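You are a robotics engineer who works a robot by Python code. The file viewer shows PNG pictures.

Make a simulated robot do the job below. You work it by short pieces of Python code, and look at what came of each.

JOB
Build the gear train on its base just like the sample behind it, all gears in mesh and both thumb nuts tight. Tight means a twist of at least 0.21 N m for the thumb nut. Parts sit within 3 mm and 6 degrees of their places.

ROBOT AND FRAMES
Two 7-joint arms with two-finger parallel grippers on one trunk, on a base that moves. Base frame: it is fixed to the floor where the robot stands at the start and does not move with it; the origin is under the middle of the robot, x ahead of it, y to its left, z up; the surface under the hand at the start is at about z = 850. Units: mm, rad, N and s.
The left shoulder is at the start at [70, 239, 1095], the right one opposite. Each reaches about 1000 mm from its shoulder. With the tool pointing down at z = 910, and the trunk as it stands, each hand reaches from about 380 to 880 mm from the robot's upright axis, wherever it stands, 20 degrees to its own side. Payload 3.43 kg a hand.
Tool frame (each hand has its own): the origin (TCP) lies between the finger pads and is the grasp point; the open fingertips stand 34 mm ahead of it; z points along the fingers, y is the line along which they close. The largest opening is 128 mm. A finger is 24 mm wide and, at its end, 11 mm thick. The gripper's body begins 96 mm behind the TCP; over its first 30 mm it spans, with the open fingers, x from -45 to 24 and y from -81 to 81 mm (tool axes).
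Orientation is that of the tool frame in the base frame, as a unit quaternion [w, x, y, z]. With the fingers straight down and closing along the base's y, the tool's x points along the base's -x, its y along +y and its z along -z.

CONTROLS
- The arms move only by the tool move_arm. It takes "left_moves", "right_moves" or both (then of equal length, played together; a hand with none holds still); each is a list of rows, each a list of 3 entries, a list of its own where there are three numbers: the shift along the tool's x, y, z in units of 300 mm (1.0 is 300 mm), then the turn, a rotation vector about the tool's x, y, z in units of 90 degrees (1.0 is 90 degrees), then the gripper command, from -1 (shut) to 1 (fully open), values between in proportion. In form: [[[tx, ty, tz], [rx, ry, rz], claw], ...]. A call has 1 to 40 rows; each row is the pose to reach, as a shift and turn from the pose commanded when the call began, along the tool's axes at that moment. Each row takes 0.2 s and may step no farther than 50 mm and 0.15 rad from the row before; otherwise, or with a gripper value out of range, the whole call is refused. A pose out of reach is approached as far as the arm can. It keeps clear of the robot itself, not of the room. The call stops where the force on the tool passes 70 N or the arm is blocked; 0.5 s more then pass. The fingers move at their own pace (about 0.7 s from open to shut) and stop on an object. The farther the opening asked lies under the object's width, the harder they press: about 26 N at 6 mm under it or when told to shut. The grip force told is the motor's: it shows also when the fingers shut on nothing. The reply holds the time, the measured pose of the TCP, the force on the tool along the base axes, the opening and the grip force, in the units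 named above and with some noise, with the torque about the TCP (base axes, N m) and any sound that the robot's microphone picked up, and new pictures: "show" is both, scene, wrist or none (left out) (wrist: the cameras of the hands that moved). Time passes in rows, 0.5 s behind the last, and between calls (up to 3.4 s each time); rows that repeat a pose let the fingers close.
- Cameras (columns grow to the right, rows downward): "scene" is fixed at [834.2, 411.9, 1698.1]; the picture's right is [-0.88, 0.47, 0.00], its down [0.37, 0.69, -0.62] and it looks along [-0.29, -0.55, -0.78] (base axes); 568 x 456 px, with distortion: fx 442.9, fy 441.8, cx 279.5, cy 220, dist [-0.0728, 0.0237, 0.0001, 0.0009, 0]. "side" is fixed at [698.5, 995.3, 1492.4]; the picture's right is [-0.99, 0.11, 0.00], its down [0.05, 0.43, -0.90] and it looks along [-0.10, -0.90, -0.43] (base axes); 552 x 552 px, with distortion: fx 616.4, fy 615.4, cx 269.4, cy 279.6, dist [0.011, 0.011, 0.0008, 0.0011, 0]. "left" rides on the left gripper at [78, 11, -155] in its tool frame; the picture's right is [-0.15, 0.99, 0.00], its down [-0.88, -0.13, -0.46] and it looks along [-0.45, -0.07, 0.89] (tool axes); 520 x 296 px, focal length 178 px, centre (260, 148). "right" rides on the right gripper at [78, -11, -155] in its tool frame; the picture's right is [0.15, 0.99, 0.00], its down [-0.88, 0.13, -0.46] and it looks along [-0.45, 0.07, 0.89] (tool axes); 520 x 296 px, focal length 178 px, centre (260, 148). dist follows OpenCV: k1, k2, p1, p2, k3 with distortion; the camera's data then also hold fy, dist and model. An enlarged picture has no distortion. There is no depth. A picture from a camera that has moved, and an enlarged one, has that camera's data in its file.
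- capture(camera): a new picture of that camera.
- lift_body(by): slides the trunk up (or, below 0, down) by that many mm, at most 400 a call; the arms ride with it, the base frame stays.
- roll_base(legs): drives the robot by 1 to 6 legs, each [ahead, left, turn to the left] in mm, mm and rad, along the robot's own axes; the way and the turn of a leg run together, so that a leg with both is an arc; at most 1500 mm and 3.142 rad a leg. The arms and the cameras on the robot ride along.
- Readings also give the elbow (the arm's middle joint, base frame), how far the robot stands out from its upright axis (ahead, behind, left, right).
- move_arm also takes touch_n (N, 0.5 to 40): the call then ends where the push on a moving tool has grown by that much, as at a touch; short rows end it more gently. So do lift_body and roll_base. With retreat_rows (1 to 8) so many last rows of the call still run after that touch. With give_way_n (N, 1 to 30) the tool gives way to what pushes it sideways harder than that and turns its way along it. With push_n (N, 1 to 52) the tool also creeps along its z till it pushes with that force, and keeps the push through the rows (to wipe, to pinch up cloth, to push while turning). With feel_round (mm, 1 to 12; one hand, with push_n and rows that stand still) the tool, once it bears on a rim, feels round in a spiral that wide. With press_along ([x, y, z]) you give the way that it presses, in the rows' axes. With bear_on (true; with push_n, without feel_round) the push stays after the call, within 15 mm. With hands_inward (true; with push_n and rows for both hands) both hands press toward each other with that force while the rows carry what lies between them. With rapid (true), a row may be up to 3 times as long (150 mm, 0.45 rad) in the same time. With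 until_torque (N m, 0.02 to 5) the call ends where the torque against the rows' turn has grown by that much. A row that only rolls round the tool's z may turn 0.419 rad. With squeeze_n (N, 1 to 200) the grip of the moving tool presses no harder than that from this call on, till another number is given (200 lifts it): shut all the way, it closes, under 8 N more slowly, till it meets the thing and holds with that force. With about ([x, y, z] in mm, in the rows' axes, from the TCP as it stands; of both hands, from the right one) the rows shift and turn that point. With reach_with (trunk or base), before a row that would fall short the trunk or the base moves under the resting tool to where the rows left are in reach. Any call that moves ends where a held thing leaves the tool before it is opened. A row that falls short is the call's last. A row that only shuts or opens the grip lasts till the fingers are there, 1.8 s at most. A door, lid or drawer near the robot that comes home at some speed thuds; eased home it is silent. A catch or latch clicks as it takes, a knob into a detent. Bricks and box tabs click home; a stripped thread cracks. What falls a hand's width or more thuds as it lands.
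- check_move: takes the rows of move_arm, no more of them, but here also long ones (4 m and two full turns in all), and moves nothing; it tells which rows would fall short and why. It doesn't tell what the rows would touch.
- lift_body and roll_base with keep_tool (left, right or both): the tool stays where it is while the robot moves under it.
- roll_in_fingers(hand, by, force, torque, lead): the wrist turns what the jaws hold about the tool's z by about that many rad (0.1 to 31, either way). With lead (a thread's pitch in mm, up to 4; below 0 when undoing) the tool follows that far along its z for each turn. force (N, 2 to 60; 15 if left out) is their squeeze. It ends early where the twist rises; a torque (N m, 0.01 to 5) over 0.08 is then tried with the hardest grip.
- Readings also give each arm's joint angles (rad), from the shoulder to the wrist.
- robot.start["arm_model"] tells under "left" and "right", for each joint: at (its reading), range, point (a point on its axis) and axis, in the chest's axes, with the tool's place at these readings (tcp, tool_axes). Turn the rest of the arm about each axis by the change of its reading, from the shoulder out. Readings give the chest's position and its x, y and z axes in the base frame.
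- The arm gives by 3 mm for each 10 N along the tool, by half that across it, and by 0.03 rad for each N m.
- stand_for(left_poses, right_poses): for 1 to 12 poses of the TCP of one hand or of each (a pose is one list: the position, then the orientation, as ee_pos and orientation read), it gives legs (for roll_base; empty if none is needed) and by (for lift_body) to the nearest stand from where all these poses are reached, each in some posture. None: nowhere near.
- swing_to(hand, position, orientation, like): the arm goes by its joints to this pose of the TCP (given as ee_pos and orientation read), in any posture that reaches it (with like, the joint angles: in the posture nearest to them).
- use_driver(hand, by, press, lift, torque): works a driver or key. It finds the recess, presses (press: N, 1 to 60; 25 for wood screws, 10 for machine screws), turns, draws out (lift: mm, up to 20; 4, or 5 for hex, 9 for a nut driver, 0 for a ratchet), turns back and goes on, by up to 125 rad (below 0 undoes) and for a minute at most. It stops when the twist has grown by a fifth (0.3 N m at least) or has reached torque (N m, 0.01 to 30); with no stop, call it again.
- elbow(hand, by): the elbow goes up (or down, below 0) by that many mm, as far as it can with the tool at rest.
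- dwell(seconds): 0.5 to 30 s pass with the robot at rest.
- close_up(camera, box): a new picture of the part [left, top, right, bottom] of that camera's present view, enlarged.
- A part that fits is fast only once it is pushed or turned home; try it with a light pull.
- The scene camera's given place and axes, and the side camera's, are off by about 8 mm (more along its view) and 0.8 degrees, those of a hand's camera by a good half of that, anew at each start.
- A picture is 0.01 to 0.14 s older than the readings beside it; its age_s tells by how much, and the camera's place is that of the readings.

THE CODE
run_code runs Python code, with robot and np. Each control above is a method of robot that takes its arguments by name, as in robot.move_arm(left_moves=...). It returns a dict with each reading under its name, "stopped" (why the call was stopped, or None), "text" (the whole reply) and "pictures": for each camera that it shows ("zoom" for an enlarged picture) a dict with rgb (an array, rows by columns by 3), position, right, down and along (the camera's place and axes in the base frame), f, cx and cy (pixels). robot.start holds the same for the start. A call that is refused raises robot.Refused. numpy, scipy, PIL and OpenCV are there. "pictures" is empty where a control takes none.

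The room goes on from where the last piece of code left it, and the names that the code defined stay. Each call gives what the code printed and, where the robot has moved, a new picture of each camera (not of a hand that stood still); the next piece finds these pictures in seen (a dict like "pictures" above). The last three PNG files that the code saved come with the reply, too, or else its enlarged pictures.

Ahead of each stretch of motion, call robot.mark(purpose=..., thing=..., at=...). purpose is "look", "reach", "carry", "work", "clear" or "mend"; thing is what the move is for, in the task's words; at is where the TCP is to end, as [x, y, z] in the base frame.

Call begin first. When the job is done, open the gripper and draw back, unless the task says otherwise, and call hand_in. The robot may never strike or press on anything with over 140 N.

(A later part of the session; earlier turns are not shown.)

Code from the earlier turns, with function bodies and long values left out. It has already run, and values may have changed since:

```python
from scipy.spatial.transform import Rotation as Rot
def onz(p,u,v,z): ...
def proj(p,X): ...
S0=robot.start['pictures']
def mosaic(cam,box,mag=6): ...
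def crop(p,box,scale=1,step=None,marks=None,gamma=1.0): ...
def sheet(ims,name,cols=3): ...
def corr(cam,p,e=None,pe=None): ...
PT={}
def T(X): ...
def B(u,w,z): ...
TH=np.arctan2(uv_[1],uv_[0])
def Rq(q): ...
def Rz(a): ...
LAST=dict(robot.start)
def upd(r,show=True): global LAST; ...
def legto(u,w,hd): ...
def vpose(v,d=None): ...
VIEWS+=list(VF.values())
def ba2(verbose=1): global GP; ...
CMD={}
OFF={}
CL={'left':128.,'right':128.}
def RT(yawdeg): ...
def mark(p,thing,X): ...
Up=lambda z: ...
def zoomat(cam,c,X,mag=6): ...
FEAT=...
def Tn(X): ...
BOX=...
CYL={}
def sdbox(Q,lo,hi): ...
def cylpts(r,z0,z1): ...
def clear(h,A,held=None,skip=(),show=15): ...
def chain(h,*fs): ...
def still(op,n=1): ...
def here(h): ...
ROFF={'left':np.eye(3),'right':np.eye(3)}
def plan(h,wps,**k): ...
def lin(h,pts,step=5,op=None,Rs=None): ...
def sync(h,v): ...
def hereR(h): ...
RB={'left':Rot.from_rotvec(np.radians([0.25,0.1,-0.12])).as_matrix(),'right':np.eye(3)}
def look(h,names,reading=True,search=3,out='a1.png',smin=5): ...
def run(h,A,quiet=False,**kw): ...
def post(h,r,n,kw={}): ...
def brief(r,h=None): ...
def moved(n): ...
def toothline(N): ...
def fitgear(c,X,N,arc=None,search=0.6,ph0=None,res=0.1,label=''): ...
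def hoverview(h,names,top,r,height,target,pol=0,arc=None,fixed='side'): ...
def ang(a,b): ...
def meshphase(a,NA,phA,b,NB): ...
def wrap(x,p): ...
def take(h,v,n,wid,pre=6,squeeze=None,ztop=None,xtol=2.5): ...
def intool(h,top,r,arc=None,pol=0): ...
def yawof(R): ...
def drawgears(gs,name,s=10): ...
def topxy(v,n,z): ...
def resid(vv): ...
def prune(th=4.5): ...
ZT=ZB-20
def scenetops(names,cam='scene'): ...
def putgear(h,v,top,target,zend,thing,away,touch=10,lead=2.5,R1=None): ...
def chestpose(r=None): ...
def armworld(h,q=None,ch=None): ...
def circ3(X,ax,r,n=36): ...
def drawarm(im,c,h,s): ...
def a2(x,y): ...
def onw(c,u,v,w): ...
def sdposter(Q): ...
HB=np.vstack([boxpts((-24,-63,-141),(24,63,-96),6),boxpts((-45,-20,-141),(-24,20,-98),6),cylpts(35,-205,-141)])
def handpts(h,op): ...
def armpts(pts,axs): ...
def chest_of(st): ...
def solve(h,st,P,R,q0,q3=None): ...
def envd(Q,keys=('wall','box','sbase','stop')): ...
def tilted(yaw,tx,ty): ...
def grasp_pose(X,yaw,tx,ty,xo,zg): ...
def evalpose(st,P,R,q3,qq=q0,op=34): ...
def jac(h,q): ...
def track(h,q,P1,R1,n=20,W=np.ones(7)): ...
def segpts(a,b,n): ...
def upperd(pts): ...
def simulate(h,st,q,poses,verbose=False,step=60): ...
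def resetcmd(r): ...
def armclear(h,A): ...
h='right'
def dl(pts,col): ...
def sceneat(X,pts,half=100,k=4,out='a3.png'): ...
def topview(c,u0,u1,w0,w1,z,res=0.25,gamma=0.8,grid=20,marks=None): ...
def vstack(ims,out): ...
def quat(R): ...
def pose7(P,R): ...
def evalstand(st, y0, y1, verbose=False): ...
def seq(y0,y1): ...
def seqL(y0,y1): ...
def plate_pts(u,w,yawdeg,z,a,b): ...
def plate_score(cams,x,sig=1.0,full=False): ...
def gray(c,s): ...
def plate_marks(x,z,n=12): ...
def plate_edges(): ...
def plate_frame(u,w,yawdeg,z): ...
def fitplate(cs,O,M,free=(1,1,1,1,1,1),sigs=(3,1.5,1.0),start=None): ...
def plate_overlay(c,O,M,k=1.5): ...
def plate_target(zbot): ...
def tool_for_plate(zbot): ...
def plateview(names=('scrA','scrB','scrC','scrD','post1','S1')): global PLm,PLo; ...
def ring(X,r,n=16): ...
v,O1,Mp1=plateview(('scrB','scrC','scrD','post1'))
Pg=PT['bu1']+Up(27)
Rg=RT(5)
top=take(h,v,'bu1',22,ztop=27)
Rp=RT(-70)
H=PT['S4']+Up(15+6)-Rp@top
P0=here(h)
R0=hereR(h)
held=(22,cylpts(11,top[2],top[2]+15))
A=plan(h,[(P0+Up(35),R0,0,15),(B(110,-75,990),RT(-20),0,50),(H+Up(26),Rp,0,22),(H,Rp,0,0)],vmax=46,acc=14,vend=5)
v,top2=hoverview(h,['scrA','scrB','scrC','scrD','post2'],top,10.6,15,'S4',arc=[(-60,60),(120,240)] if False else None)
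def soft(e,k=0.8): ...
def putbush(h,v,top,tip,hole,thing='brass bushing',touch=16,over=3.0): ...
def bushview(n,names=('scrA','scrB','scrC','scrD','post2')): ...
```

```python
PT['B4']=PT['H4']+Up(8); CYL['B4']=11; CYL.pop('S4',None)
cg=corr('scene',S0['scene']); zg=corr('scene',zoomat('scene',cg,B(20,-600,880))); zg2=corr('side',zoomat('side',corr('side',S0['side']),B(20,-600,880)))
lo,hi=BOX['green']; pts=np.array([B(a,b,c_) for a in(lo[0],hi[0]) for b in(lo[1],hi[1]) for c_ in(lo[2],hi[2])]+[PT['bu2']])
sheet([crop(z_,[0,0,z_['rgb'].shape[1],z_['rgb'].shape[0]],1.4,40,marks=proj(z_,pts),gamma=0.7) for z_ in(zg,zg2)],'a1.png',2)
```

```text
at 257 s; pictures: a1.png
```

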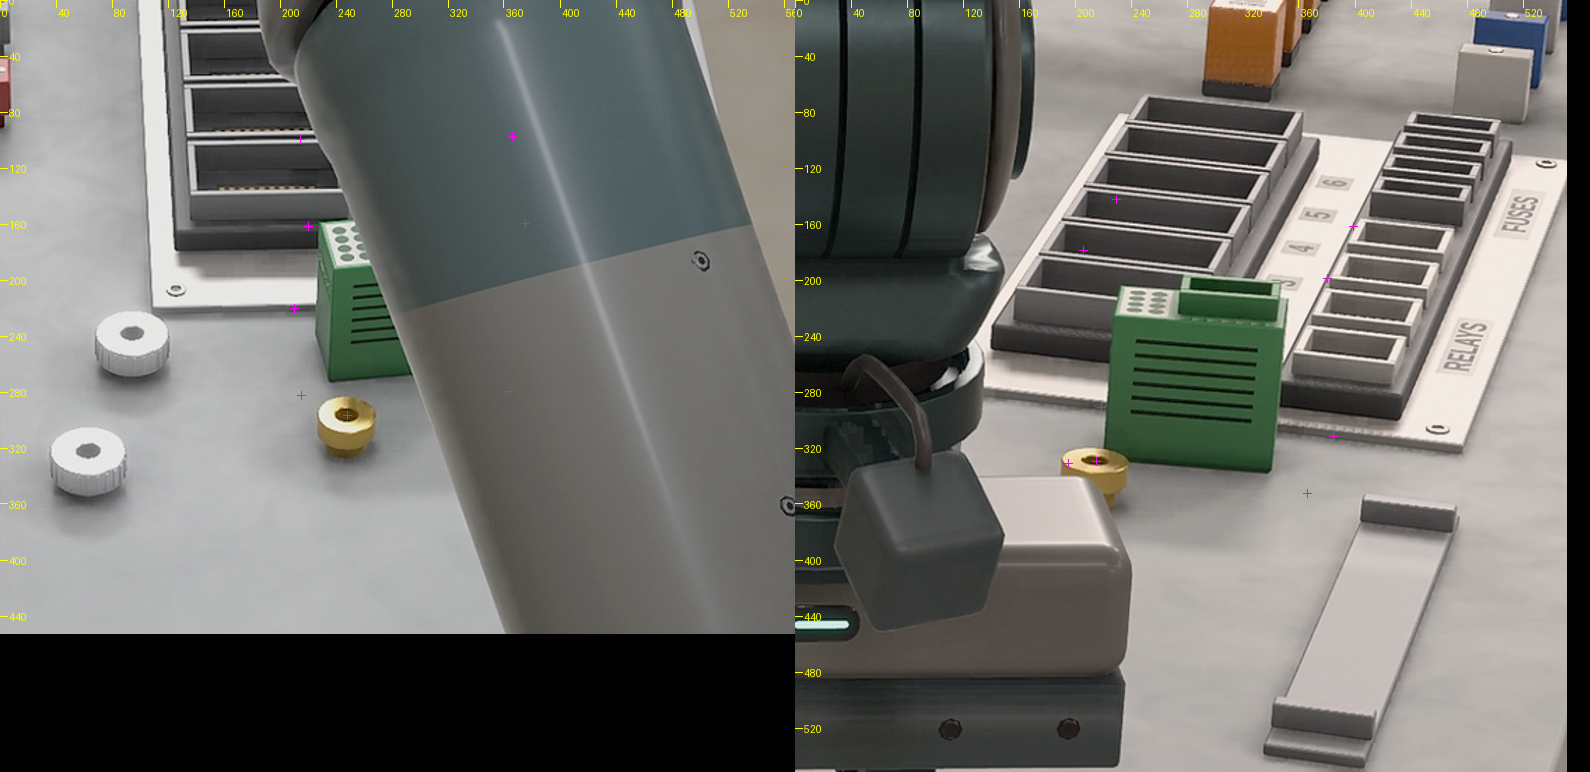

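```python
def letgo(h,op,thing,up=3.0):
    P=here(h); mark('clear',thing,P+Up(up))
    r=run(h,chain(h,lambda:lin(h,[P+Up(up)],5,op=op),lambda:still(op))); ROFF[h]=RB[h]; return r
P0=here(h); R0=hereR(h)
mark('clear','brass bushing',P0+Up(30))
r=run(h,still(32))
Pg=PT['bu2']+Up(27.5); Rg=RT(-80)
A=plan(h,[(P0+Up(40),R0,34,15),(B(30,-480,985),Rg,38,70),(Pg+Up(22),Rg,38,12),(Pg,Rg,38,0)],vmax=48,acc=16,vend=7)
clear(h,A,skip=('bu2',),show=15); armclear(h,A)
mark('reach','brass bushing',Pg)
r=run(h,A)
FEAT['bu2']=(4.5,0)
v=look(h,['bu2','nut1','nut2'],search=5); bushview('H4')
```

```text
t 258.9 right T [ -8.   59.4 948.9] yaw -69.8 tilt [0. 0.] F [0.7, 0.3, 0.0] M [0.0, -0.05, 0.04] w 31.6 g 0.1 
    q [1.419, 0.056, -2.098, 1.525, -1.723, 1.035, -0.003] elb [  54.7 -224.6 1365.1]
   rows 1 meas-expected [ 1.  -0.4  3. ] rot [-0.    0.    0.23]
clear 20 {'plate': (-2.1, 0.0), 'B4': (4.4, 0.0), 'table': (8.5, 20), 'P4': (9.0, 0.0), 'green': (12.8, 20)} | every row is in reach
arm: forearm 231@19 upper 290@5 joint margin 0.00@14 [ 1.55  1.31 -2.57  1.84 -1.98  0.61 -0.63] [ -70. -713. 1411.]
t 264.1 right T [  39.4 -563.1  891.7] yaw -80.1 tilt [-0.05  0.15] F [-0.2, -0.2, 0.4] M [0.01, 0.01, 0.0] w 37.1 g 0.0 
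    q [1.236, 1.37, -2.171, 1.831, -1.995, 0.71, -0.696] elb [ -96.3 -729.  1391.5]
   rows 20 meas-expected [-1.  -0.6 -0.7] rot [0.18 0.14 0.01]
bu2 [ 0.5 -0.5] r4.56 s8.3; nut1 [ 0.4 -0.3] r4.43 s9.9; nut2 [-3.6 -4.6] r4.03 s1.7
at 264 s; pictures: scene, right, side, a1.png, a3.png
```

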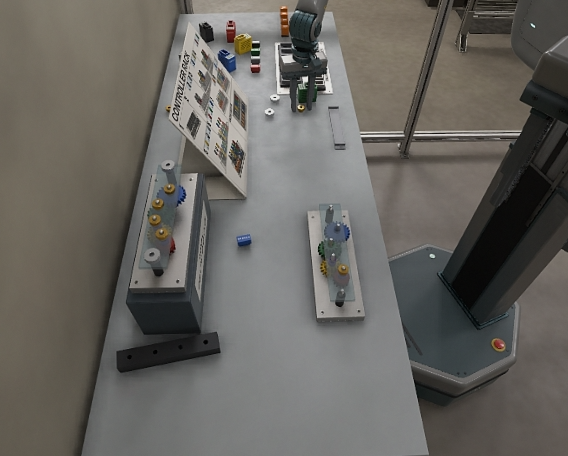

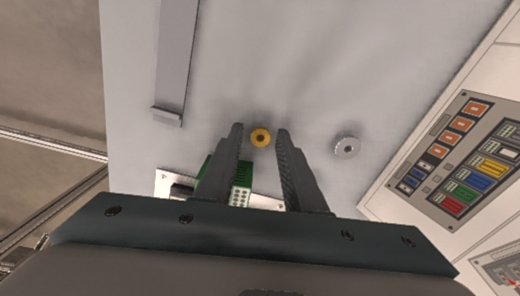

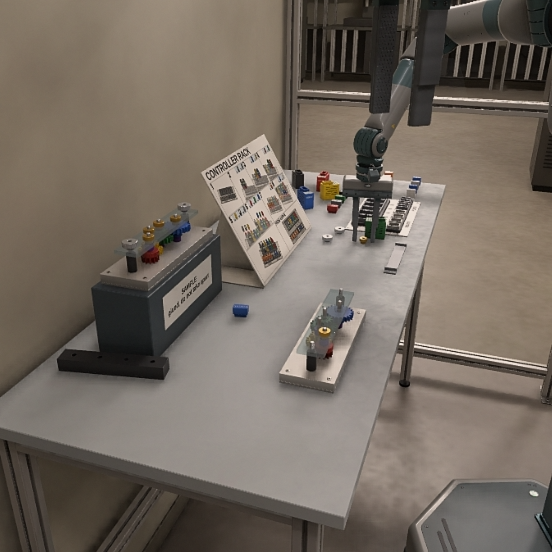

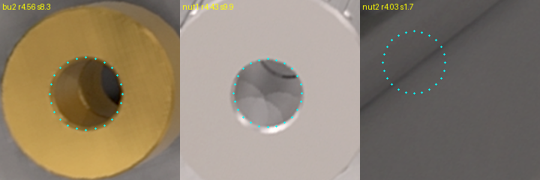

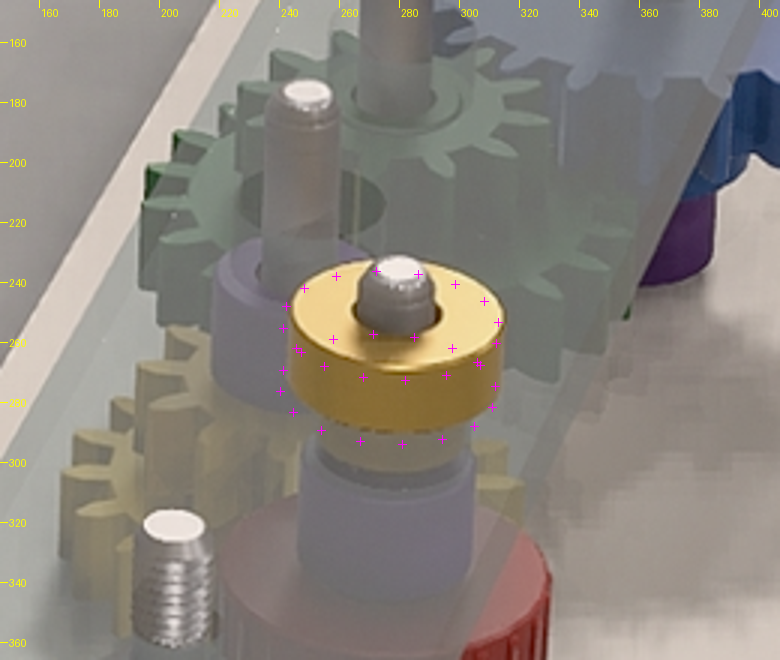

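```python
top=take(h,v,'bu2',22,ztop=27.3)
scenetops(['S1','S2','S3','S4'])
for n in ('S1','S2','S3','S4'): print(n,T(PT[n]),T(PT[n+'sc']))
PT['S3']=PT['S3sc'].copy()
Rp=RT(-72); H=PT['S3']+Up(15+6)-Rp@top
P0=here(h); R0=hereR(h)
held=(22,cylpts(11,top[2],top[2]+15))
A=plan(h,[(P0+Up(30),R0,0,15),(B(32,-440,995),RT(-78),0,60),(H+Up(26),Rp,0,22),(H,Rp,0,0)],vmax=48,acc=14,vend=5)
clear(h,A,held=held,show=15)
mark('carry','brass bushing',H)
r=run(h,A)
v,top2=hoverview(h,['scrA','scrB','scrC','scrD','post2'],top,10.9,15,'S3')
```

```text
pose [  39.4 -562.9  891.7] OFF [ 2.2 -0.5  1.4] ROFF [ 0.23  0.1  -0.06]
top in tool [ 0.188  0.848 26.859]
t 265.2 right T [  40.6 -561.6  891.8] yaw -80.1 tilt [0.31 0.1 ] F [0.2, 0.7, -0.3] M [-0.02, -0.03, 0.02] w 20.8 g 25.9 
    q [1.236, 1.372, -2.169, 1.834, -2.005, 0.709, -0.688] elb [ -94.3 -731.4 1389.7]
   rows 2 meas-expected [0.8 0.9 0.1] rot [-0.02 -0.15  0.01]
S1 [-1.4 -1.3] 2.82 9.6
S2 [ 0.9 -0.6] 2.74 10.6
S3 [0.8 0. ] 2.82 10.4
S4 [-0.2 -0.3] 2.82 10.5
S1 [-10.8 -53.5 927.6] [-10.5 -53.8 927.6]
S2 [  9.8 -14.5 927.6] [  9.7 -14.5 927.6]
S3 [  9.5  26.5 927.6] [  9.5  26.2 927.6]
S4 [ -9.   59.2 927.6] [ -9.1  59.  927.6]
clear 20 {'table': (3.0, 0.0), 'S3': (11.3, 20), 'green': (13.6, 0.0)} | every row is in reach
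t 270.5 right T [ 10.7  27.1 977.4] yaw -72.1 tilt [-0.14 -0.32] F [0.5, 0.4, -0.5] M [-0.03, -0.01, 0.05] w 20.8 g 26.5 
    q [1.316, 0.215, -1.859, 1.621, -1.852, 1.251, -0.024] elb [  65.3 -288.9 1331.9]
   rows 20 meas-expected [1.5 0.4 1.9] rot [-0.23  0.26 -0.12]
scrA [-1.2 -2.6] r1.46 s2.0; scrB [-0.2  0. ] r2.02 s13.0; scrC [-0.2 -0.1] r2.06 s13.4; scrD [-0.1 -0.1] r2.10 s12.2; post2 [-0.1  0. ] r3.00 s12.6
in hand [ 1.25 -0.04 26.86] r 10.8 s 6.2
bottom-target [0.1 1.4 7.7]
at 270 s; pictures: scene, right, side, a1.png, a2.png
```

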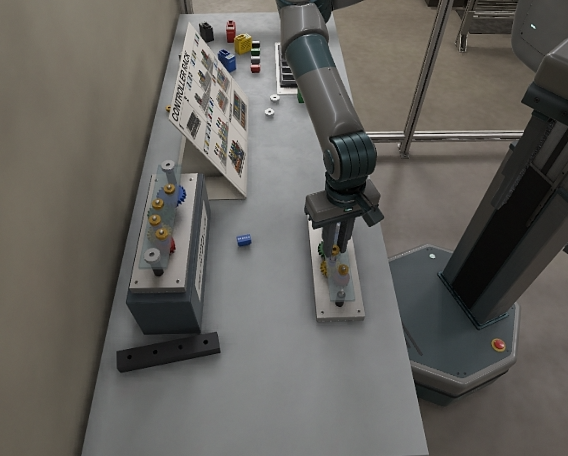

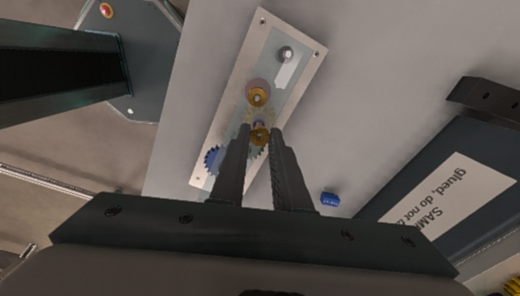

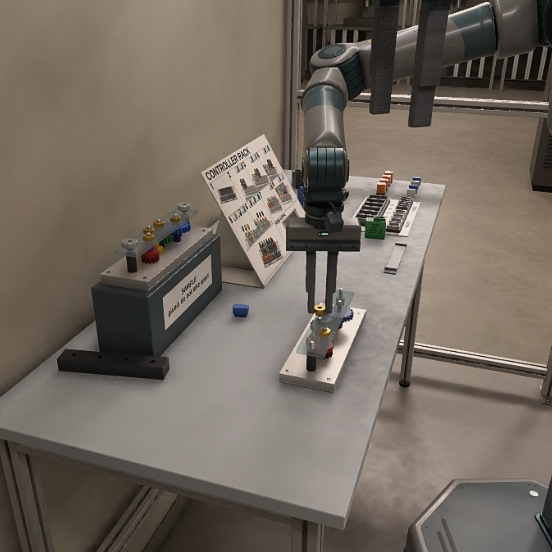

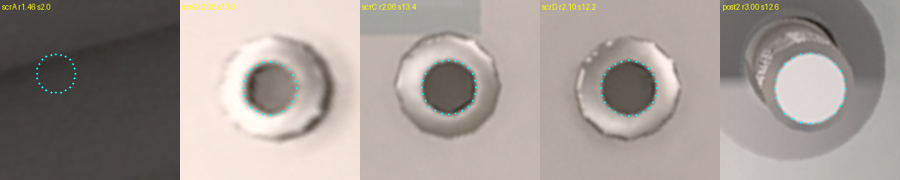

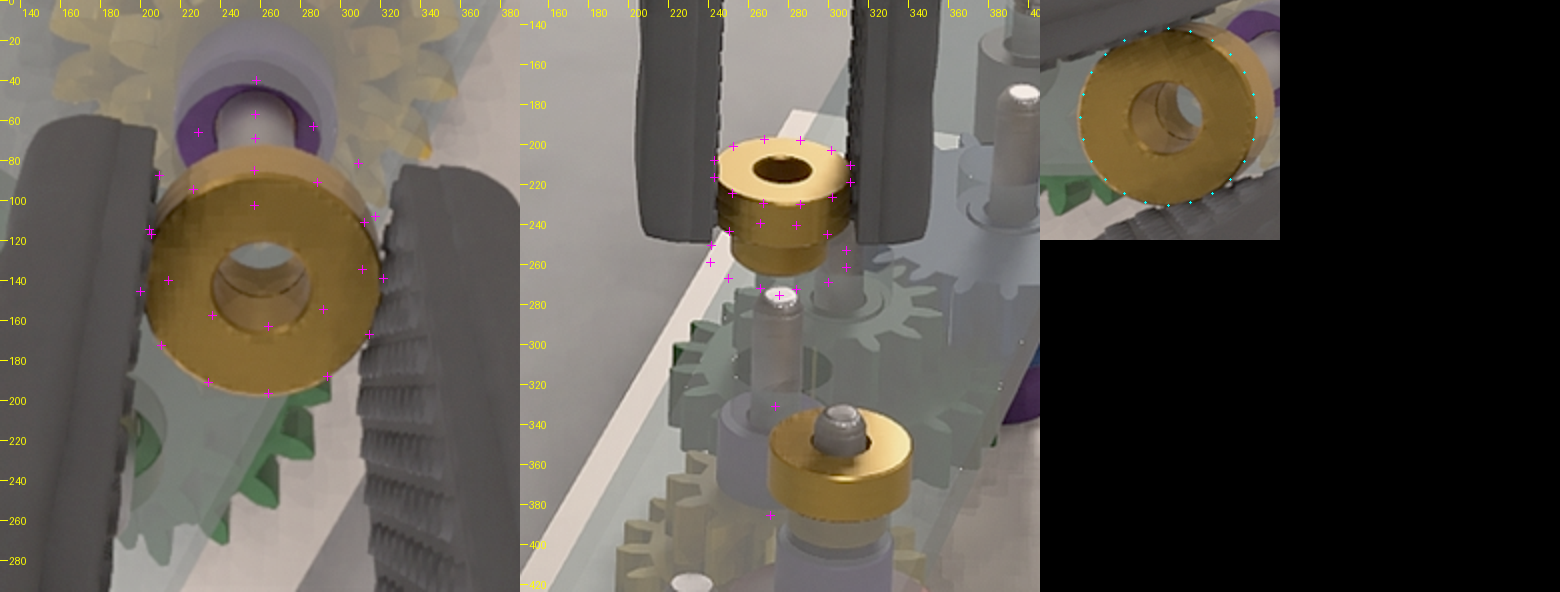

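```python
PT['H3']=PT['H3']+B(-0.2,-0.3,0)-B(0,0,0)
E=putbush(h,v,top2,'S3','H3'); bushview('H3')
```

```text
pose [ 10.1  26.4 977.1] OFF [ 3.  -0.4  3. ] ROFF [-0.03  0.2  -0.15]
t 273.0 right T [ 10.   24.9 949. ] yaw -72.1 tilt [-0.2  -0.17] F [-0.8, 0.3, 11.1] M [0.02, 0.08, 0.0] w 20.8 g 26.5 
    q [1.272, 0.202, -1.876, 1.573, -1.883, 1.22, -0.044] elb [  60.5 -285.5 1309. ]
   rows 11 meas-expected [-0.4 -1.1  3.3] rot [-0.06  0.25 -0.12]
above its seat by 0.3 []
at 273 s; pictures: scene, right, side, a3.png
```

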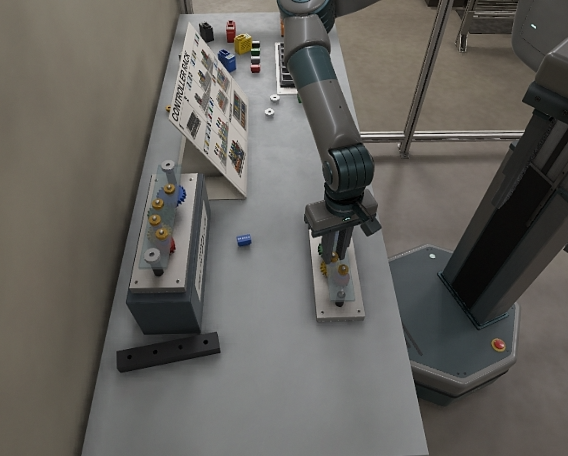

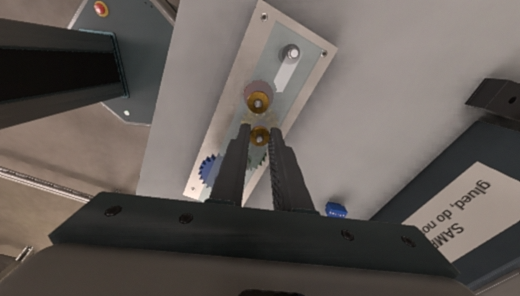

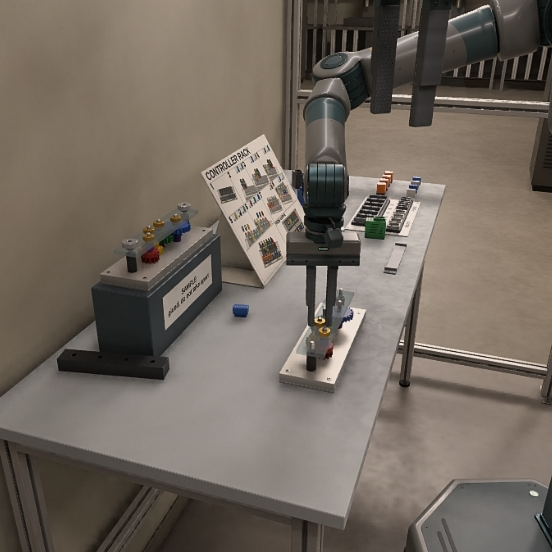

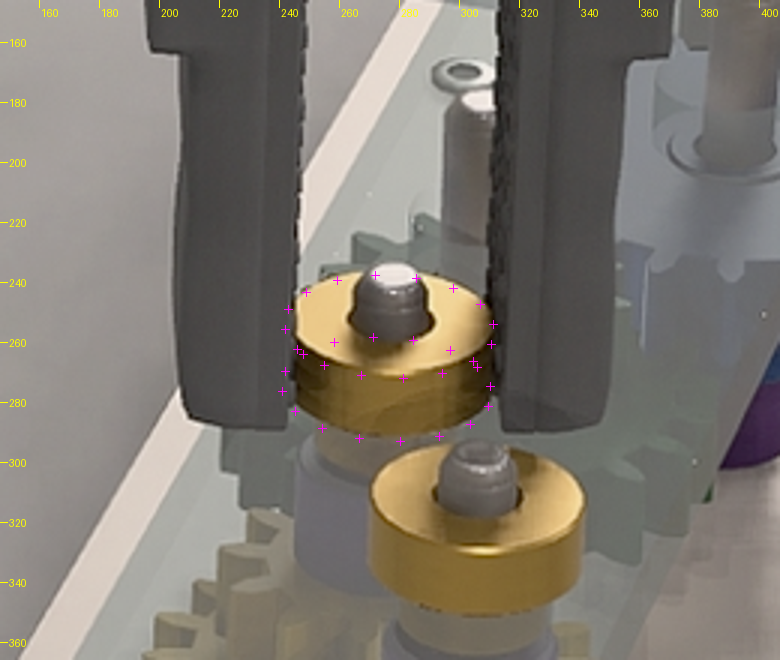

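```python
PT['bu4']=B(386,-676,864.9); PT['B3']=PT['H3']+Up(8); CYL['B3']=11; CYL.pop('S3',None)
ms=corr('scene',mosaic('scene',[150,5,290,130],mag=6))
pts=np.vstack([ring(PT['bu4'],11),ring(PT['bu3'],11),[B(353,-624,1115),B(201.5,-624,851),B(397,-624,851),B(492,-624,ZT),B(492,-900,ZT)]])
crop(ms,[0,0,ms['rgb'].shape[1],ms['rgb'].shape[0]],1.4,50,marks=proj(ms,pts),gamma=0.7).save('a1.png')
```

```text
at 273 s; pictures: a1.png
```

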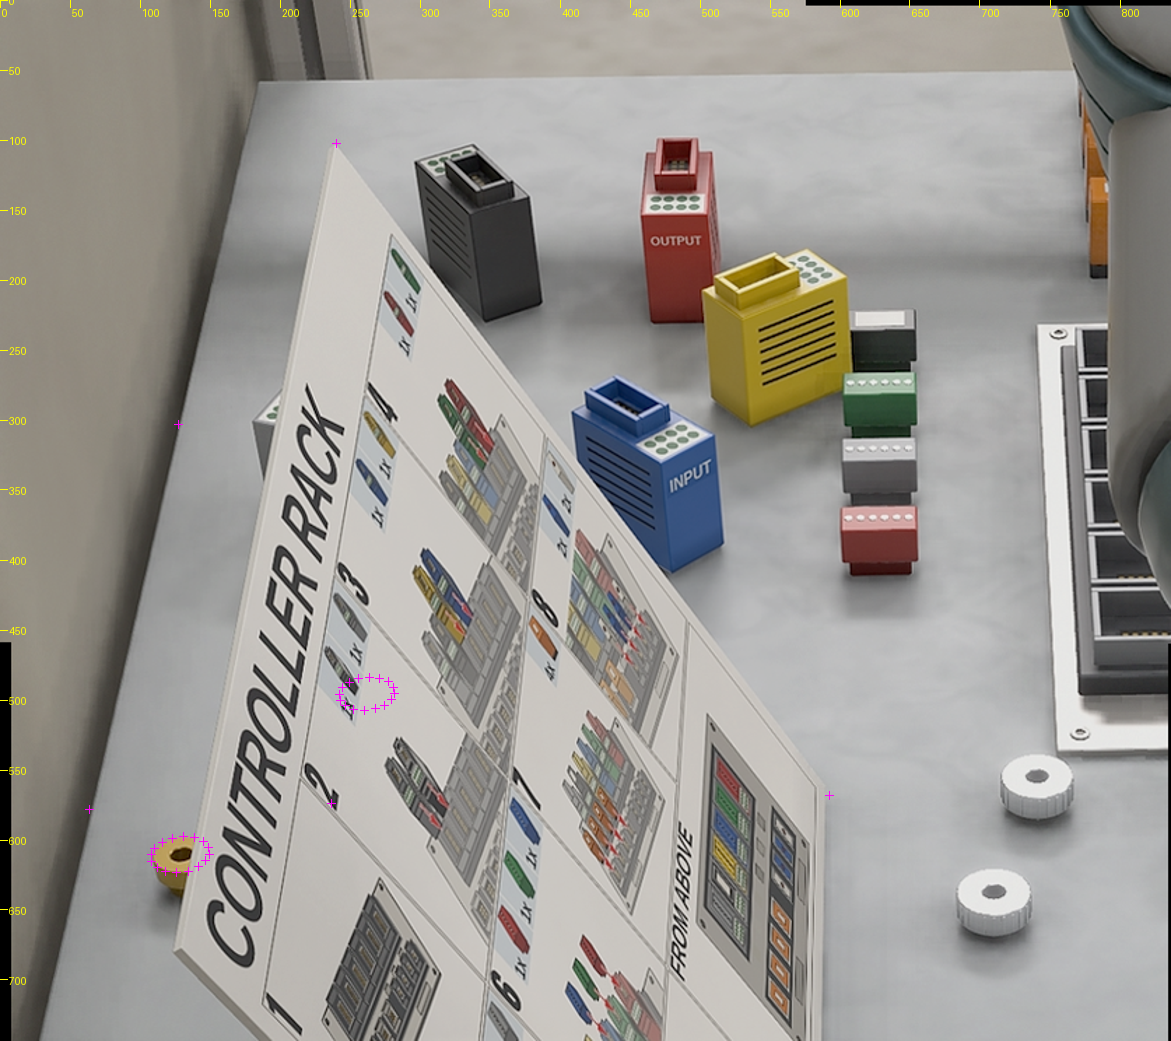

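```python
for nm,px,z_ in (('grey',(190,400),905),('blueL',(409,395),905),('blueF',(480,425),905),('blueR',(511,408),905),('black',(345,145),905)):
    print(nm,T(onz(ms,px[0],px[1],z_)))
print('blue foot',T(onz(ms,481,508-100,ZT)) , T(onz(ms,480,408,ZT)))
print(HB.min(0),HB.max(0)); 
for z_ in range(-220,-90,10):
    s=HB[(HB[:,2]>=z_)&(HB[:,2]<z_+10)]
    if len(s): print(z_,s.min(0)[:2],s.max(0)[:2])
```

```text
grey [ 422.6 -707.9  905. ]
blueL [ 301.8 -709.8  905. ]
blueF [ 261.3 -680.   905. ]
blueR [ 244.8 -695.8  905. ]
black [ 357.5 -983.4  905. ]
blue foot [ 269.6 -781.6  849.8] [ 270.2 -781.6  849.8]
[ -45.  -63. -205.] [ 35.  63. -96.]
-210 [-35. -35.] [35. 35.]
-200 [-35. -35.] [35. 35.]
-190 [-35. -35.] [35. 35.]
-170 [-35. -35.] [35. 35.]
-160 [-35. -35.] [35. 35.]
-150 [-45. -63.] [35. 63.]
-140 [-45. -63.] [24. 63.]
-130 [-45. -63.] [24. 63.]
-120 [-45. -63.] [24. 63.]
-110 [-45. -63.] [24. 63.]
-100 [-45. -63.] [24. 63.]
at 273 s; pictures: none, as the robot has not moved
```

```python
for z_ in (895,905,915): print(z_,T(onz(ms,477,330,z_)),T(onz(ms,182,299,z_)),T(onz(ms,198,284,z_)))
BOX['green']=((-13,-635,850),(46,-603,915))
BOX['bluem']=((245,-840,850),(320,-775,915)); BOX['greym']=((385,-870,850),(465,-790,915))
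BOX['wall']=((501,-2000,0),(700,2000,2500))
def handclear(P,R,op,keys=('wall',)):
    Q=Tn(handpts('right',op)@R.T+P); return min(sdbox(Q,*BOX[k]).min() for k in keys),sdposter(Q).min()
u3,w3=T(PT['bu3'])[:2]
for zt in (1150,1100,1050,1020,1000,980,960,940,920,905,892):
    best=None
    for tx in np.arange(0,-11,-1.):
        for uu in np.arange(415,452,1.):
            R=tilted(-90,tx,0); a,b=handclear(B(uu,w3,zt),R,36)
            Wc=Tn(B(uu,w3,zt)+R@[0,0,-237])[0]; c_=sdposter(Wc[None])[0]-45; d_=501-Wc[0]-45
            s=min(a,b,c_,d_,15)+0.02*(uu-428) 
            if best is None or s>best[0]: best=(s,tx,uu,a,b,c_,d_)
    print(zt,np.round(best,1))
for tx in (-6,-7,-8,-9):
    P,R=grasp_pose(PT['bu3']-Up(4),-90,tx,0,0,30); Wc=Tn(P+R@[0,0,-237])[0]; print(tx,T(P),np.round(handclear(P,R,36),1),round(sdposter(Wc[None])[0]-45,1))
```

```text
895 [ 268.4 -790.4  895. ] [ 442.4 -827.3  895. ] [ 434.8 -843.3  895. ]
905 [ 266.8 -773.9  905. ] [ 438.7 -810.4  905. ] [ 431.2 -826.2  905. ]
915 [ 265.3 -757.5  915. ] [ 435.  -793.5  915. ] [ 427.6 -809.1  915. ]
1150 [ 15.2 -10.  440.   15.6  60.2 227.4  57.2]
1100 [ 15.2 -10.  440.   15.6  46.  178.3  57.2]
1050 [ 15.2 -10.  440.   15.6  20.6 129.7  57.2]
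1020 [ 10.3  -8.  442.   10.   10.  105.7  47. ]
1000 [  9.8   0.  428.   10.    9.8  98.4  28. ]
980 [  9.7   0.  428.   10.    9.7  81.6  28. ]
960 [ 13.1  -9.  441.   12.8  13.1  49.2  52.1]
940 [ 15.2 -10.  440.   15.6  18.8  29.1  57.2]
920 [ 15.2  -9.  438.   15.8  16.4  16.1  55.1]
905 [ 15.1  -5.  431.   15.6  17.9  16.6  45.7]
892 [ 12.5  -6.  436.   12.4  13.5  12.7  44.8]
-6 [ 444.  -574.4  891. ] [ 4.4 21.3] 20.2
-7 [ 443.5 -574.4  890.9] [ 6.7 21.1] 15.6
-8 [ 443.  -574.4  890.8] [ 9.  18.6] 11.0
-9 [ 442.5 -574.4  890.8] [11.3 13.9] 6.3
at 273 s; pictures: none, as the robot has not moved
```

```python
q_now=np.array(LAST['right_joint angles'])
P3g,R3g=grasp_pose(PT['bu3']-Up(4),-90,-8,0,0,30)
def seq2():
    return [('up',B(200,-400,1185),RT(-85)),('over4',B(405,-690,1180),RT(-105)),('low4',B(395,-685,960),RT(-105)),('bu4',B(386,-676,892),RT(-105)),('out4',B(405,-690,1180),RT(-105)),('mid',B(200,-400,1185),RT(-85)),('S2',B(9,-13,950),RT(-80)),
            ('up',B(200,-350,1185),RT(-85)),('over3',B(428,-574,1180),RT(-90)),('gap',B(428,-574,980),RT(-90)),('tilt',B(440,-574,935),tilted(-90,-8,0)),('bu3',P3g,R3g),('tilt',B(440,-574,935),tilted(-90,-8,0)),('gap',B(428,-574,980),RT(-90)),('over3',B(428,-574,1180),RT(-90)),('mid',B(200,-350,1185),RT(-85)),('S1',B(-9,-52,950),RT(-80)),
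            ('an1',B(130,-500,960),RT(-80)),('nut1',B(137,-544,890),RT(-80)),('post2',B(0,112,965),RT(-80)),('an2',B(119,-580,960),RT(-80)),('nut2',B(119,-615,890),RT(-80)),('post1',B(0,-112,965),RT(-80))]
def evalstand2(st,verbose=False):
    C0,Rc0=chestpose(); q=track('right',q_now,Rc0.T@(here('right')+Up(90)-C0),Rc0.T@hereR('right'),n=6)
    out,q=simulate('right',st,q,seq2(),verbose=verbose)
    return 'err %.0f fore %.0f upper %.0f jm %.2f'%(max(o[1] for o in out),min(o[2] for o in out),min(o[3] for o in out),min(o[4] for o in out)),[o[0] for o in out if o[1]>1 or o[4]<0.15]
for st in [(-312,-356,40,1443),(-340,-330,35,1443),(-350,-356,40,1443),(-330,-300,30,1443),(-360,-380,40,1443),(-340,-300,40,1443),(-340,-300,20,1443),(-360,-300,30,1443)]:
    print(st,evalstand2(st))
```

```text
(-312, -356, 40, 1443) ('err 1 fore 11 upper 105 jm 0.00', ['up', 'over4', 'mid', 'S2', 'up', 'mid', 'S1', 'an1', 'an2', 'nut2', 'post1'])
(-340, -330, 35, 1443) ('err 0 fore 11 upper 133 jm 0.10', ['up', 'mid', 'S2', 'an1', 'an2', 'nut2', 'post1'])
(-350, -356, 40, 1443) ('err 0 fore 12 upper 133 jm 0.07', ['up', 'mid', 'S2', 'an1', 'an2', 'nut2', 'post1'])
(-330, -300, 30, 1443) ('err 0 fore 10 upper 131 jm 0.11', ['up', 'mid', 'S2', 'an1', 'an2', 'nut2'])
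(-360, -380, 40, 1443) ('err 0 fore 11 upper 137 jm 0.14', ['an2', 'nut2'])
(-340, -300, 40, 1443) ('err 25 fore 12 upper 133 jm 0.00', ['up', 'bu4', 'mid', 'S2', 'up', 'mid', 'S1', 'an1', 'nut1', 'post2', 'an2', 'nut2', 'post1'])
(-340, -300, 20, 1443) ('err 0 fore 5 upper 126 jm 0.03', ['post2'])
(-360, -300, 30, 1443) ('err 0 fore 9 upper 133 jm 0.18', [])
at 273 s; pictures: none, as the robot has not moved
```

```python
print(evalstand2((-360,-345,36,1443),True))
leg=legto(-360,-345,np.radians(36)); print(leg)
# where the hand rides to
x,y,th=LAST['robot x, y, heading']; d=Rz(-th)@(here('right')-[x,y,0]); dl_=Rz(-th)@(here('left')-[x,y,0])
for t_ in (0,.5,1):
    st=np.array([*T([x,y,0])[:2],np.degrees(th-TH)])*(1-t_)+np.array([-360,-345,36])*t_
    print(T(B(st[0],st[1],0)+Rz(TH+np.radians(st[2]))@d),T(B(st[0],st[1],0)+Rz(TH+np.radians(st[2]))@dl_))
```

```text
up err 0 fore 180 upper 163 jm 0.19 [ 1.68  1.29 -1.78  2.32 -1.62  1.48 -0.01] [ 195. -737. 1453.]
   over4 err 0 fore 48 upper 235 jm 0.29 [ 1.7   1.62 -1.77  1.54 -1.57  1.5  -0.76] [ 101. -837. 1439.]
   low4 err 0 fore 51 upper 201 jm 0.48 [ 1.36  1.43 -2.08  1.36 -1.43  0.87 -0.79] [ 154. -787. 1410.]
   bu4 err 0 fore 22 upper 188 jm 0.44 [ 1.22  1.31 -2.13  1.27 -1.34  0.7  -0.81] [ 176. -755. 1381.]
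   out4 err 0 fore 48 upper 204 jm 0.47 [ 1.73  1.62 -1.8   1.54 -1.58  1.51 -0.76] [ 101. -837. 1438.]
   mid err 0 fore 89 upper 226 jm 0.19 [ 1.71  1.29 -1.81  2.32 -1.61  1.47 -0.  ] [ 195. -736. 1457.]
   S2 err 0 fore 180 upper 165 jm 0.18 [ 1.24  0.14 -1.87  1.64 -1.93  1.27  0.49] [ 181. -282. 1298.]
   up err 0 fore 181 upper 164 jm 0.24 [ 1.7   1.15 -1.8   2.27 -1.6   1.45  0.08] [ 224. -685. 1462.]
   over3 err 0 fore 25 upper 183 jm 0.34 [ 1.71  1.42 -1.81  1.55 -1.55  1.47 -0.82] [ 162. -780. 1449.]
   gap err 0 fore 25 upper 161 jm 0.60 [ 1.37  1.27 -1.97  1.37 -1.51  0.98 -0.86] [ 194. -734. 1401.]
   tilt err 0 fore 27 upper 165 jm 0.56 [ 1.29  1.25 -2.    1.37 -1.65  0.77 -0.72] [ 197. -727. 1385.]
   bu3 err 0 fore 11 upper 137 jm 0.56 [ 1.2   1.17 -2.01  1.26 -1.6   0.68 -0.76] [ 206. -704. 1360.]
   tilt err 0 fore 27 upper 165 jm 0.56 [ 1.29  1.25 -2.01  1.37 -1.65  0.77 -0.72] [ 197. -727. 1385.]
   gap err 0 fore 25 upper 161 jm 0.59 [ 1.37  1.27 -1.97  1.37 -1.5   0.98 -0.86] [ 194. -734. 1401.]
   over3 err 0 fore 25 upper 170 jm 0.54 [ 1.72  1.42 -1.83  1.55 -1.55  1.47 -0.82] [ 162. -780. 1450.]
   mid err 0 fore 73 upper 196 jm 0.24 [ 1.71  1.15 -1.82  2.27 -1.6   1.44  0.08] [ 224. -684. 1464.]
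   S1 err 0 fore 179 upper 163 jm 0.23 [ 1.24  0.19 -1.9   1.78 -1.99  1.28  0.6 ] [ 192. -301. 1297.]
   an1 err 0 fore 155 upper 154 jm 0.19 [ 1.36  1.36 -2.26  2.3  -2.29  0.99  0.06] [ 170. -767. 1400.]
   nut1 err 0 fore 147 upper 204 jm 0.25 [ 1.22  1.33 -2.31  2.12 -2.41  0.79  0.07] [ 169. -764. 1381.]
   post2 err 0 fore 145 upper 140 jm 0.26 [ 1.26 -0.14 -1.83  1.17 -1.78  1.26  0.27] [ 107. -190. 1309.]
   an2 err 0 fore 164 upper 163 jm 0.15 [ 1.37  1.58 -2.32  2.29 -2.31  0.92 -0.14] [ 103. -835. 1418.]
   nut2 err 0 fore 163 upper 258 jm 0.15 [ 1.25  1.48 -2.42  2.11 -2.47  0.69 -0.02] [ 129. -811. 1402.]
   post1 err 0 fore 151 upper 150 jm 0.19 [ 1.28  0.3  -1.95  1.97 -2.02  1.27  0.67] [ 219. -344. 1314.]
('err 0 fore 11 upper 137 jm 0.15', ['an2', 'nut2'])
[31.898528142616446, -206.74590626808498, 0.26177890593358377]
[  9.9  26.1 945.7] [-132.6  272.6 1383.3]
[ 42.    6.1 945.7] [-131.5  231.9 1383.3]
[ 66.2 -18.5 945.7] [-135.3  182.7 1383.3]
at 273 s; pictures: none, as the robot has not moved
```

```python
P0=here(h); R0=hereR(h)
mark('clear','brass bushing',P0+Up(80))
A=chain(h,lambda:still(32),lambda:plan(h,[(P0+Up(45),R0,34,15),(P0+Up(85)+B(10,-20,0)-B(0,0,0),RT(-80),44,0)],vmax=40,acc=14))
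r=run(h,A)
leg=legto(-360,-345,np.radians(36))
mark('reach','brass bushing',PT['bu4']+Up(27))
r=upd(robot.roll_base(legs=[leg])); print(r['stopped']); brief(r,'right'); print(T(chestpose()[0]), np.degrees(r['robot x, y, heading'][2]-TH)); print(r['text'])
resetcmd(r)
v=look(h,['scrA','scrB','scrC','scrD','post1','post2'],search=4); VIEWS.append(v); ba2(0); bushview('H3')
```

```text
t 275.7 right T [  18.6    5.7 1028.8] yaw -79.9 tilt [ 0.26 -0.  ] F [-0.1, 0.2, -0.4] M [0.01, -0.01, -0.01] w 43.3 g 0.1 
    q [1.379, 0.286, -1.806, 1.733, -1.815, 1.319, 0.122] elb [  78.4 -315.6 1356.3]
   rows 7 meas-expected [-1.3  0.1 -1.9] rot [-0.15 -0.03 -0.09]
None
t 277.9 right T [  80.5  -40.6 1028.6] yaw -65.4 tilt [0.15 0.07] F [0.2, -0.1, -0.1] M [0.03, 0.03, 0.02] w 43.3 g 0.2 
    q [1.377, 0.288, -1.806, 1.735, -1.815, 1.319, 0.122] elb [ 221.6 -336.9 1361. ]
[-356.9 -345.  1446.9] 35.95537197736794
time: 277.9
left_ee_pos: [428.9, 204.4, 1385.0]
left_orientation: [0.001, -0.267, 0.964, -0.001]
left_contact_force: [-0.4, 0.4, -0.6]
left_moment: [0.04, 0.0, -0.02]
left_gripper_width: 71.8
left_finger_force: 0.0
left_joint angles: [1.923, 0.986, -1.508, 2.061, -1.229, 1.785, -1.66]
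left_elbow: [206.4, 449.3, 1539.6]
right_ee_pos: [527.8, -89.1, 1028.6]
right_orientation: [0.001, 0.713, 0.701, 0.001]
right_contact_force: [0.2, -0.1, -0.1]
right_moment: [0.03, 0.03, 0.02]
right_gripper_width: 43.3
right_finger_force: 0.2
right_joint angles: [1.377, 0.288, -1.806, 1.735, -1.815, 1.319, 0.122]
right_elbow: [527.1, -417.3, 1361.0]
trunk travel left (down, up): [-926.0, 14.0]
robot x, y, heading: [-8.3, -174.2, 0.181]
stands out: [610.0, 299.0, 651.0, 399.0]
chest position: [1.8, -174.8, 1446.9]
chest axes: [[0.9842, 0.1768, -0.0044], [-0.1768, 0.9842, 0.0001], [0.0044, 0.0006, 1.0]]
scrA [-1.2 -1.7] r2.06 s12.3; scrB [-1.4 -1.7] r2.10 s9.5; scrC outside; scrD outside; post1 [-1.4 -1.7] r3.00 s8.9; post2 outside
at 278 s; pictures: scene, right, left, side, a1.png, a3.png
```

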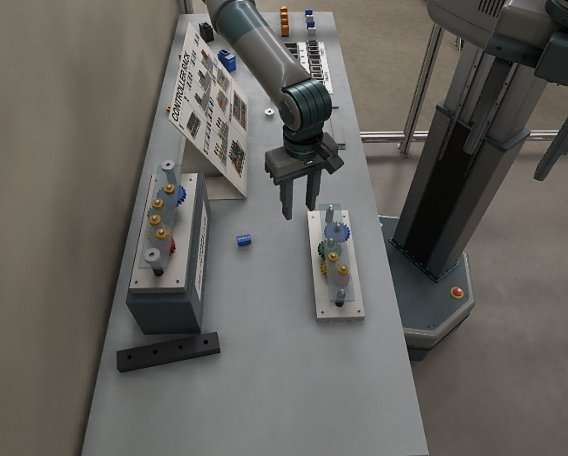

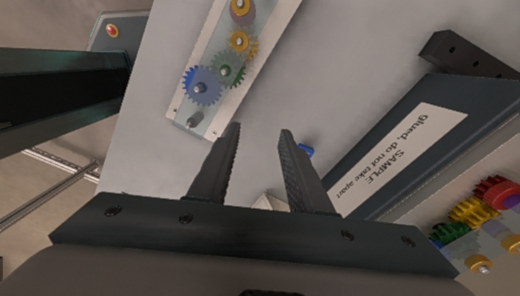

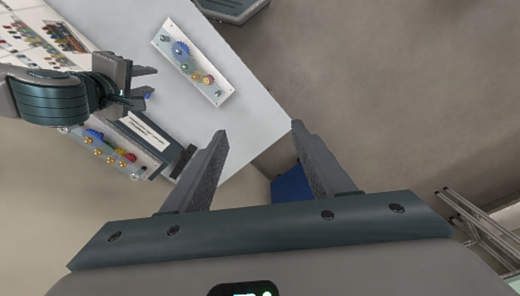

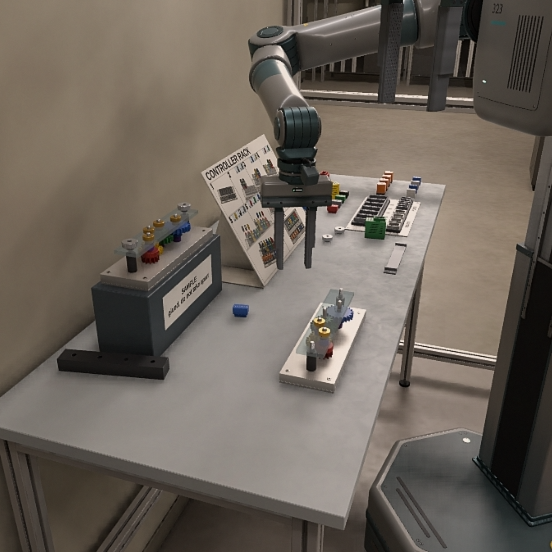

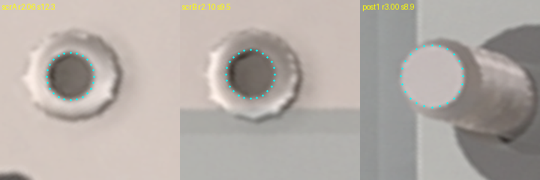

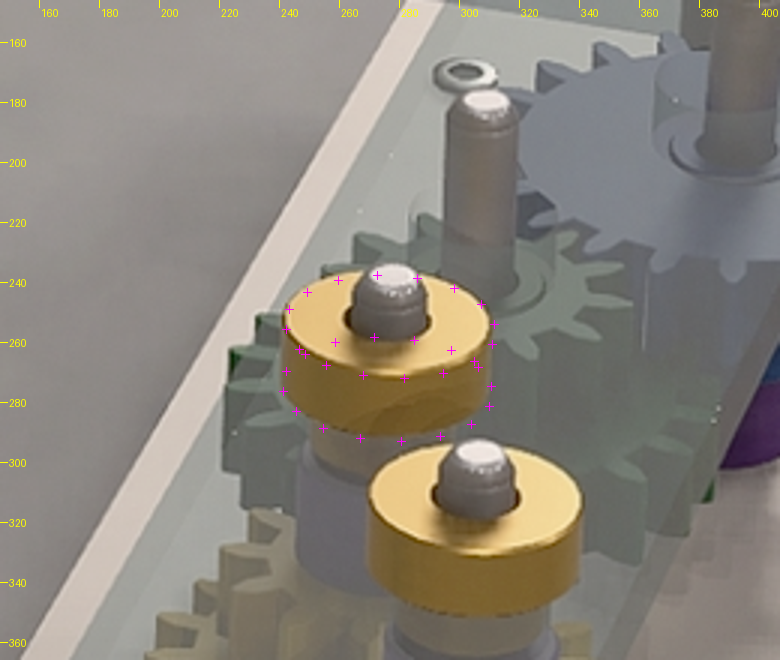

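```python
P0,R0=vpose(v); CMD[h]=(P0,Rot.from_matrix([R0,RT(yawof(R0))]).mean().as_matrix()); OFF[h]=np.zeros(3); ROFF[h]=RB[h]=np.eye(3)
H4_=B(394,-688,990)
A=plan(h,[(B(235,-560,1095),RT(-95),42,90),(B(350,-700,1085),RT(-108),42,60),(B(396,-692,1040),RT(-110),42,25),(H4_,RT(-110),42,0)],vmax=46,acc=14,vend=8)
clear(h,A,show=45); armclear(h,A)
print(np.round([T(CMD[h][0]+OFF[h]+CMD[h][1]@a[:3]) for a in A]).astype(int).tolist())
for yaw in (-100,-110,-120,-130):
    P,R=PT['bu4']+Up(27),RT(yaw); print(yaw,[np.round(handclear(P+Up(z_),R,40)[1]) for z_ in (0,30,60,100,140)])
```

```text
clear 23 {'poster': (-1.5, 15.6), 'wall': (38.9, 21.1)} | every row is in reach
arm: forearm 58@20 upper 168@5 joint margin 0.23@9 [ 1.39  1.47 -2.    1.42 -1.48  0.96 -0.68] [ 140. -804. 1417.]
[[84, -49, 1030], [91, -70, 1032], [100, -102, 1037], [113, -144, 1042], [125, -186, 1047], [137, -228, 1053], [150, -271, 1058], [162, -313, 1063], [175, -355, 1069], [187, -397, 1074], [199, -439, 1080], [212, -481, 1085], [227, -522, 1089], [246, -562, 1091], [270, -600, 1091], [296, -635, 1090], [325, -668, 1086], [356, -693, 1075], [382, -694, 1053], [394, -691, 1028], [395, -690, 1008], [394, -688, 996], [394, -688, 990]]
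-100 [np.float64(23.0), np.float64(16.0), np.float64(15.0), np.float64(19.0), np.float64(25.0)]
-110 [np.float64(23.0), np.float64(11.0), np.float64(8.0), np.float64(8.0), np.float64(19.0)]
-120 [np.float64(23.0), np.float64(13.0), np.float64(-0.0), np.float64(-0.0), np.float64(14.0)]
-130 [np.float64(23.0), np.float64(15.0), np.float64(3.0), np.float64(-1.0), np.float64(13.0)]
at 278 s; pictures: scene, side
```

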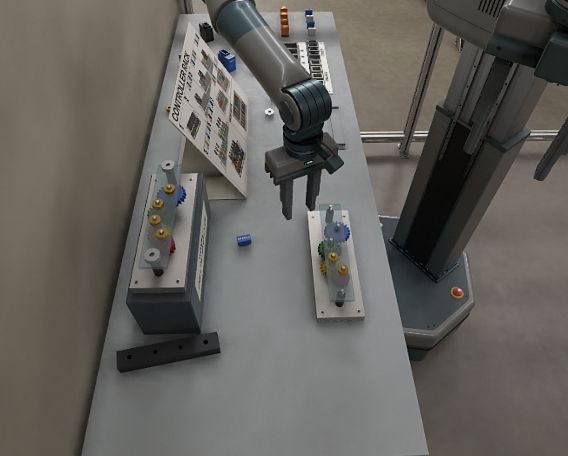

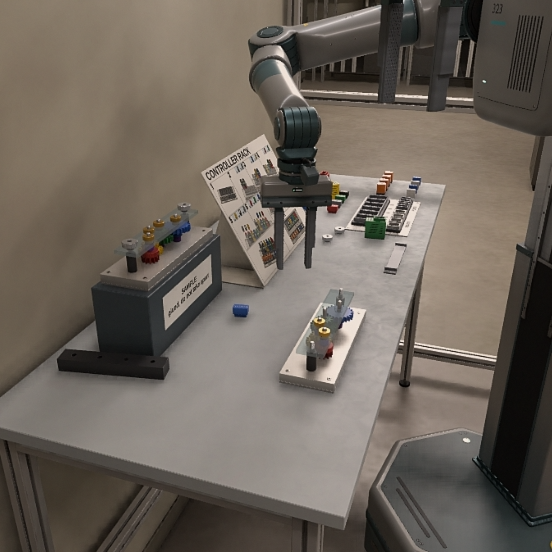

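```python
H4_=B(394,-686,985); Rq=RT(-98)
A=plan(h,[(B(215,-600,1095),RT(-92),42,80),(B(300,-700,1095),Rq,42,45),(B(397,-694,1075),Rq,42,40),(H4_,Rq,42,0)],vmax=46,acc=14,vend=8)
clear(h,A,show=45); armclear(h,A)
def minclear(h,A,op=None,held=None,keys=None):
    P0,R0=CMD[h]; A=np.vstack([np.r_[np.zeros(6),CL[h]],A]); m=1e9
    for t in np.arange(0,len(A)-1,0.25):
        i=int(t); a=A[i]+(A[i+1]-A[i])*(t-i); P=P0+OFF[h]+R0@a[:3]; R=R0@Rot.from_rotvec(a[3:6]).as_matrix()
        m=min(m,*handclear(P,R,max(a[6],22)))
    return m
mc=minclear(h,A); print(mc)
if mc>18:
    mark('reach','brass bushing',PT['bu4']+Up(27))
    r=run(h,A)
    FEAT['bu4']=(4.5,0); FEAT['bu3']=(4.5,0)
    v=look(h,['bu3','bu4','nut1','nut2'],search=8)
```

```text
clear 24 {'poster': (29.3, 24), 'wall': (40.0, 21.1)} | every row is in reach
arm: forearm 58@20 upper 168@5 joint margin 0.17@10 [ 1.38  1.46 -2.01  1.41 -1.48  0.95 -0.88] [ 143. -801. 1416.]
29.592122885552612
Traceback (most recent call last):
  File "code149", line 14, in <module>
    r=run(h,A)
  File "code47", line 3, in run
    A=np.array(A); r=upd(robot.move_arm(**{h+'_moves':torows(A)},**kw)); commit(h,A[-1]); post(h,r,len(A),kw); return r
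                                                                                          ~~~~^^^^^^^^^^^^^^^
  File "code47", line 5, in post
    P,R=toolpose(r,h); st=r['stopped'] or ''
        ~~~~~~~~^^^^^
  File "code13", line 6, in toolpose
    def toolpose(r,h): return np.array(r[h+'_ee_pos'],float),Rq(r[h+'_orientation'])
                                                             ~~^^^^^^^^^^^^^^^^^^^^^
TypeError: 'numpy.ndarray' object is not callable
at 284 s; pictures: scene, right, side
```

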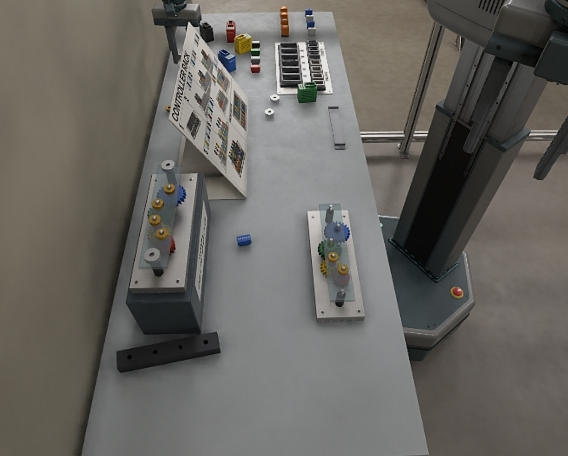

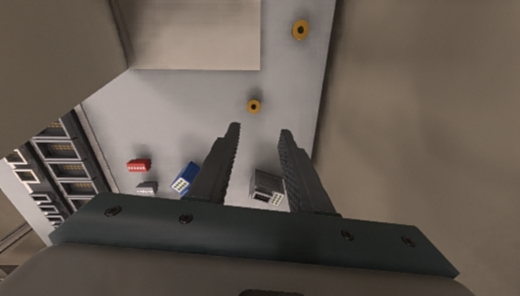

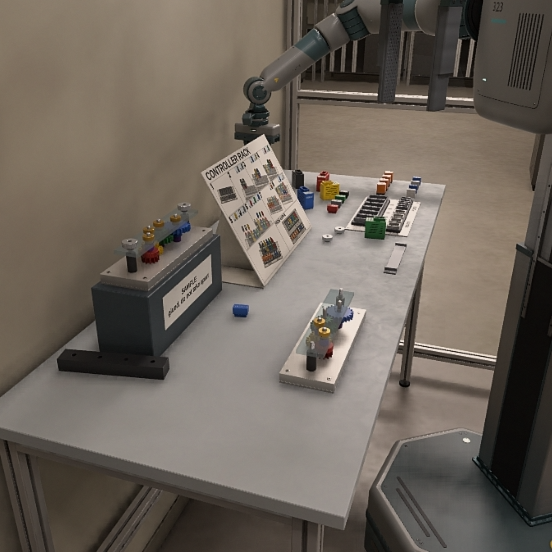

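```python
R98=Rq.copy()
def Rq(q): return Rot.from_quat([q[1],q[2],q[3],q[0]]).as_matrix()
post(h,LAST,len(A),{})
FEAT['bu4']=(4.5,0); FEAT['bu3']=(4.5,0)
v=look(h,['bu3','bu4'],search=8)
```

```text
t 283.8 right T [ 395.3 -684.8  986.5] yaw -97.9 tilt [-0.02  0.16] F [-0.2, -0.2, 1.4] M [-0.02, -0.01, -0.01] w 43.3 g 0.0 
    q [1.26, 1.461, -1.878, 1.408, -1.496, 0.953, -0.881] elb [ 138.9 -802.7 1413.8]
   rows 24 meas-expected [1.7 0.5 1.5] rot [ 0.16 -0.05  0.15]
bu3 [-0.5  0.1] r4.36 s8.9; bu4 [-0.1  2.1] r4.44 s9.7
at 284 s; pictures: a1.png
```

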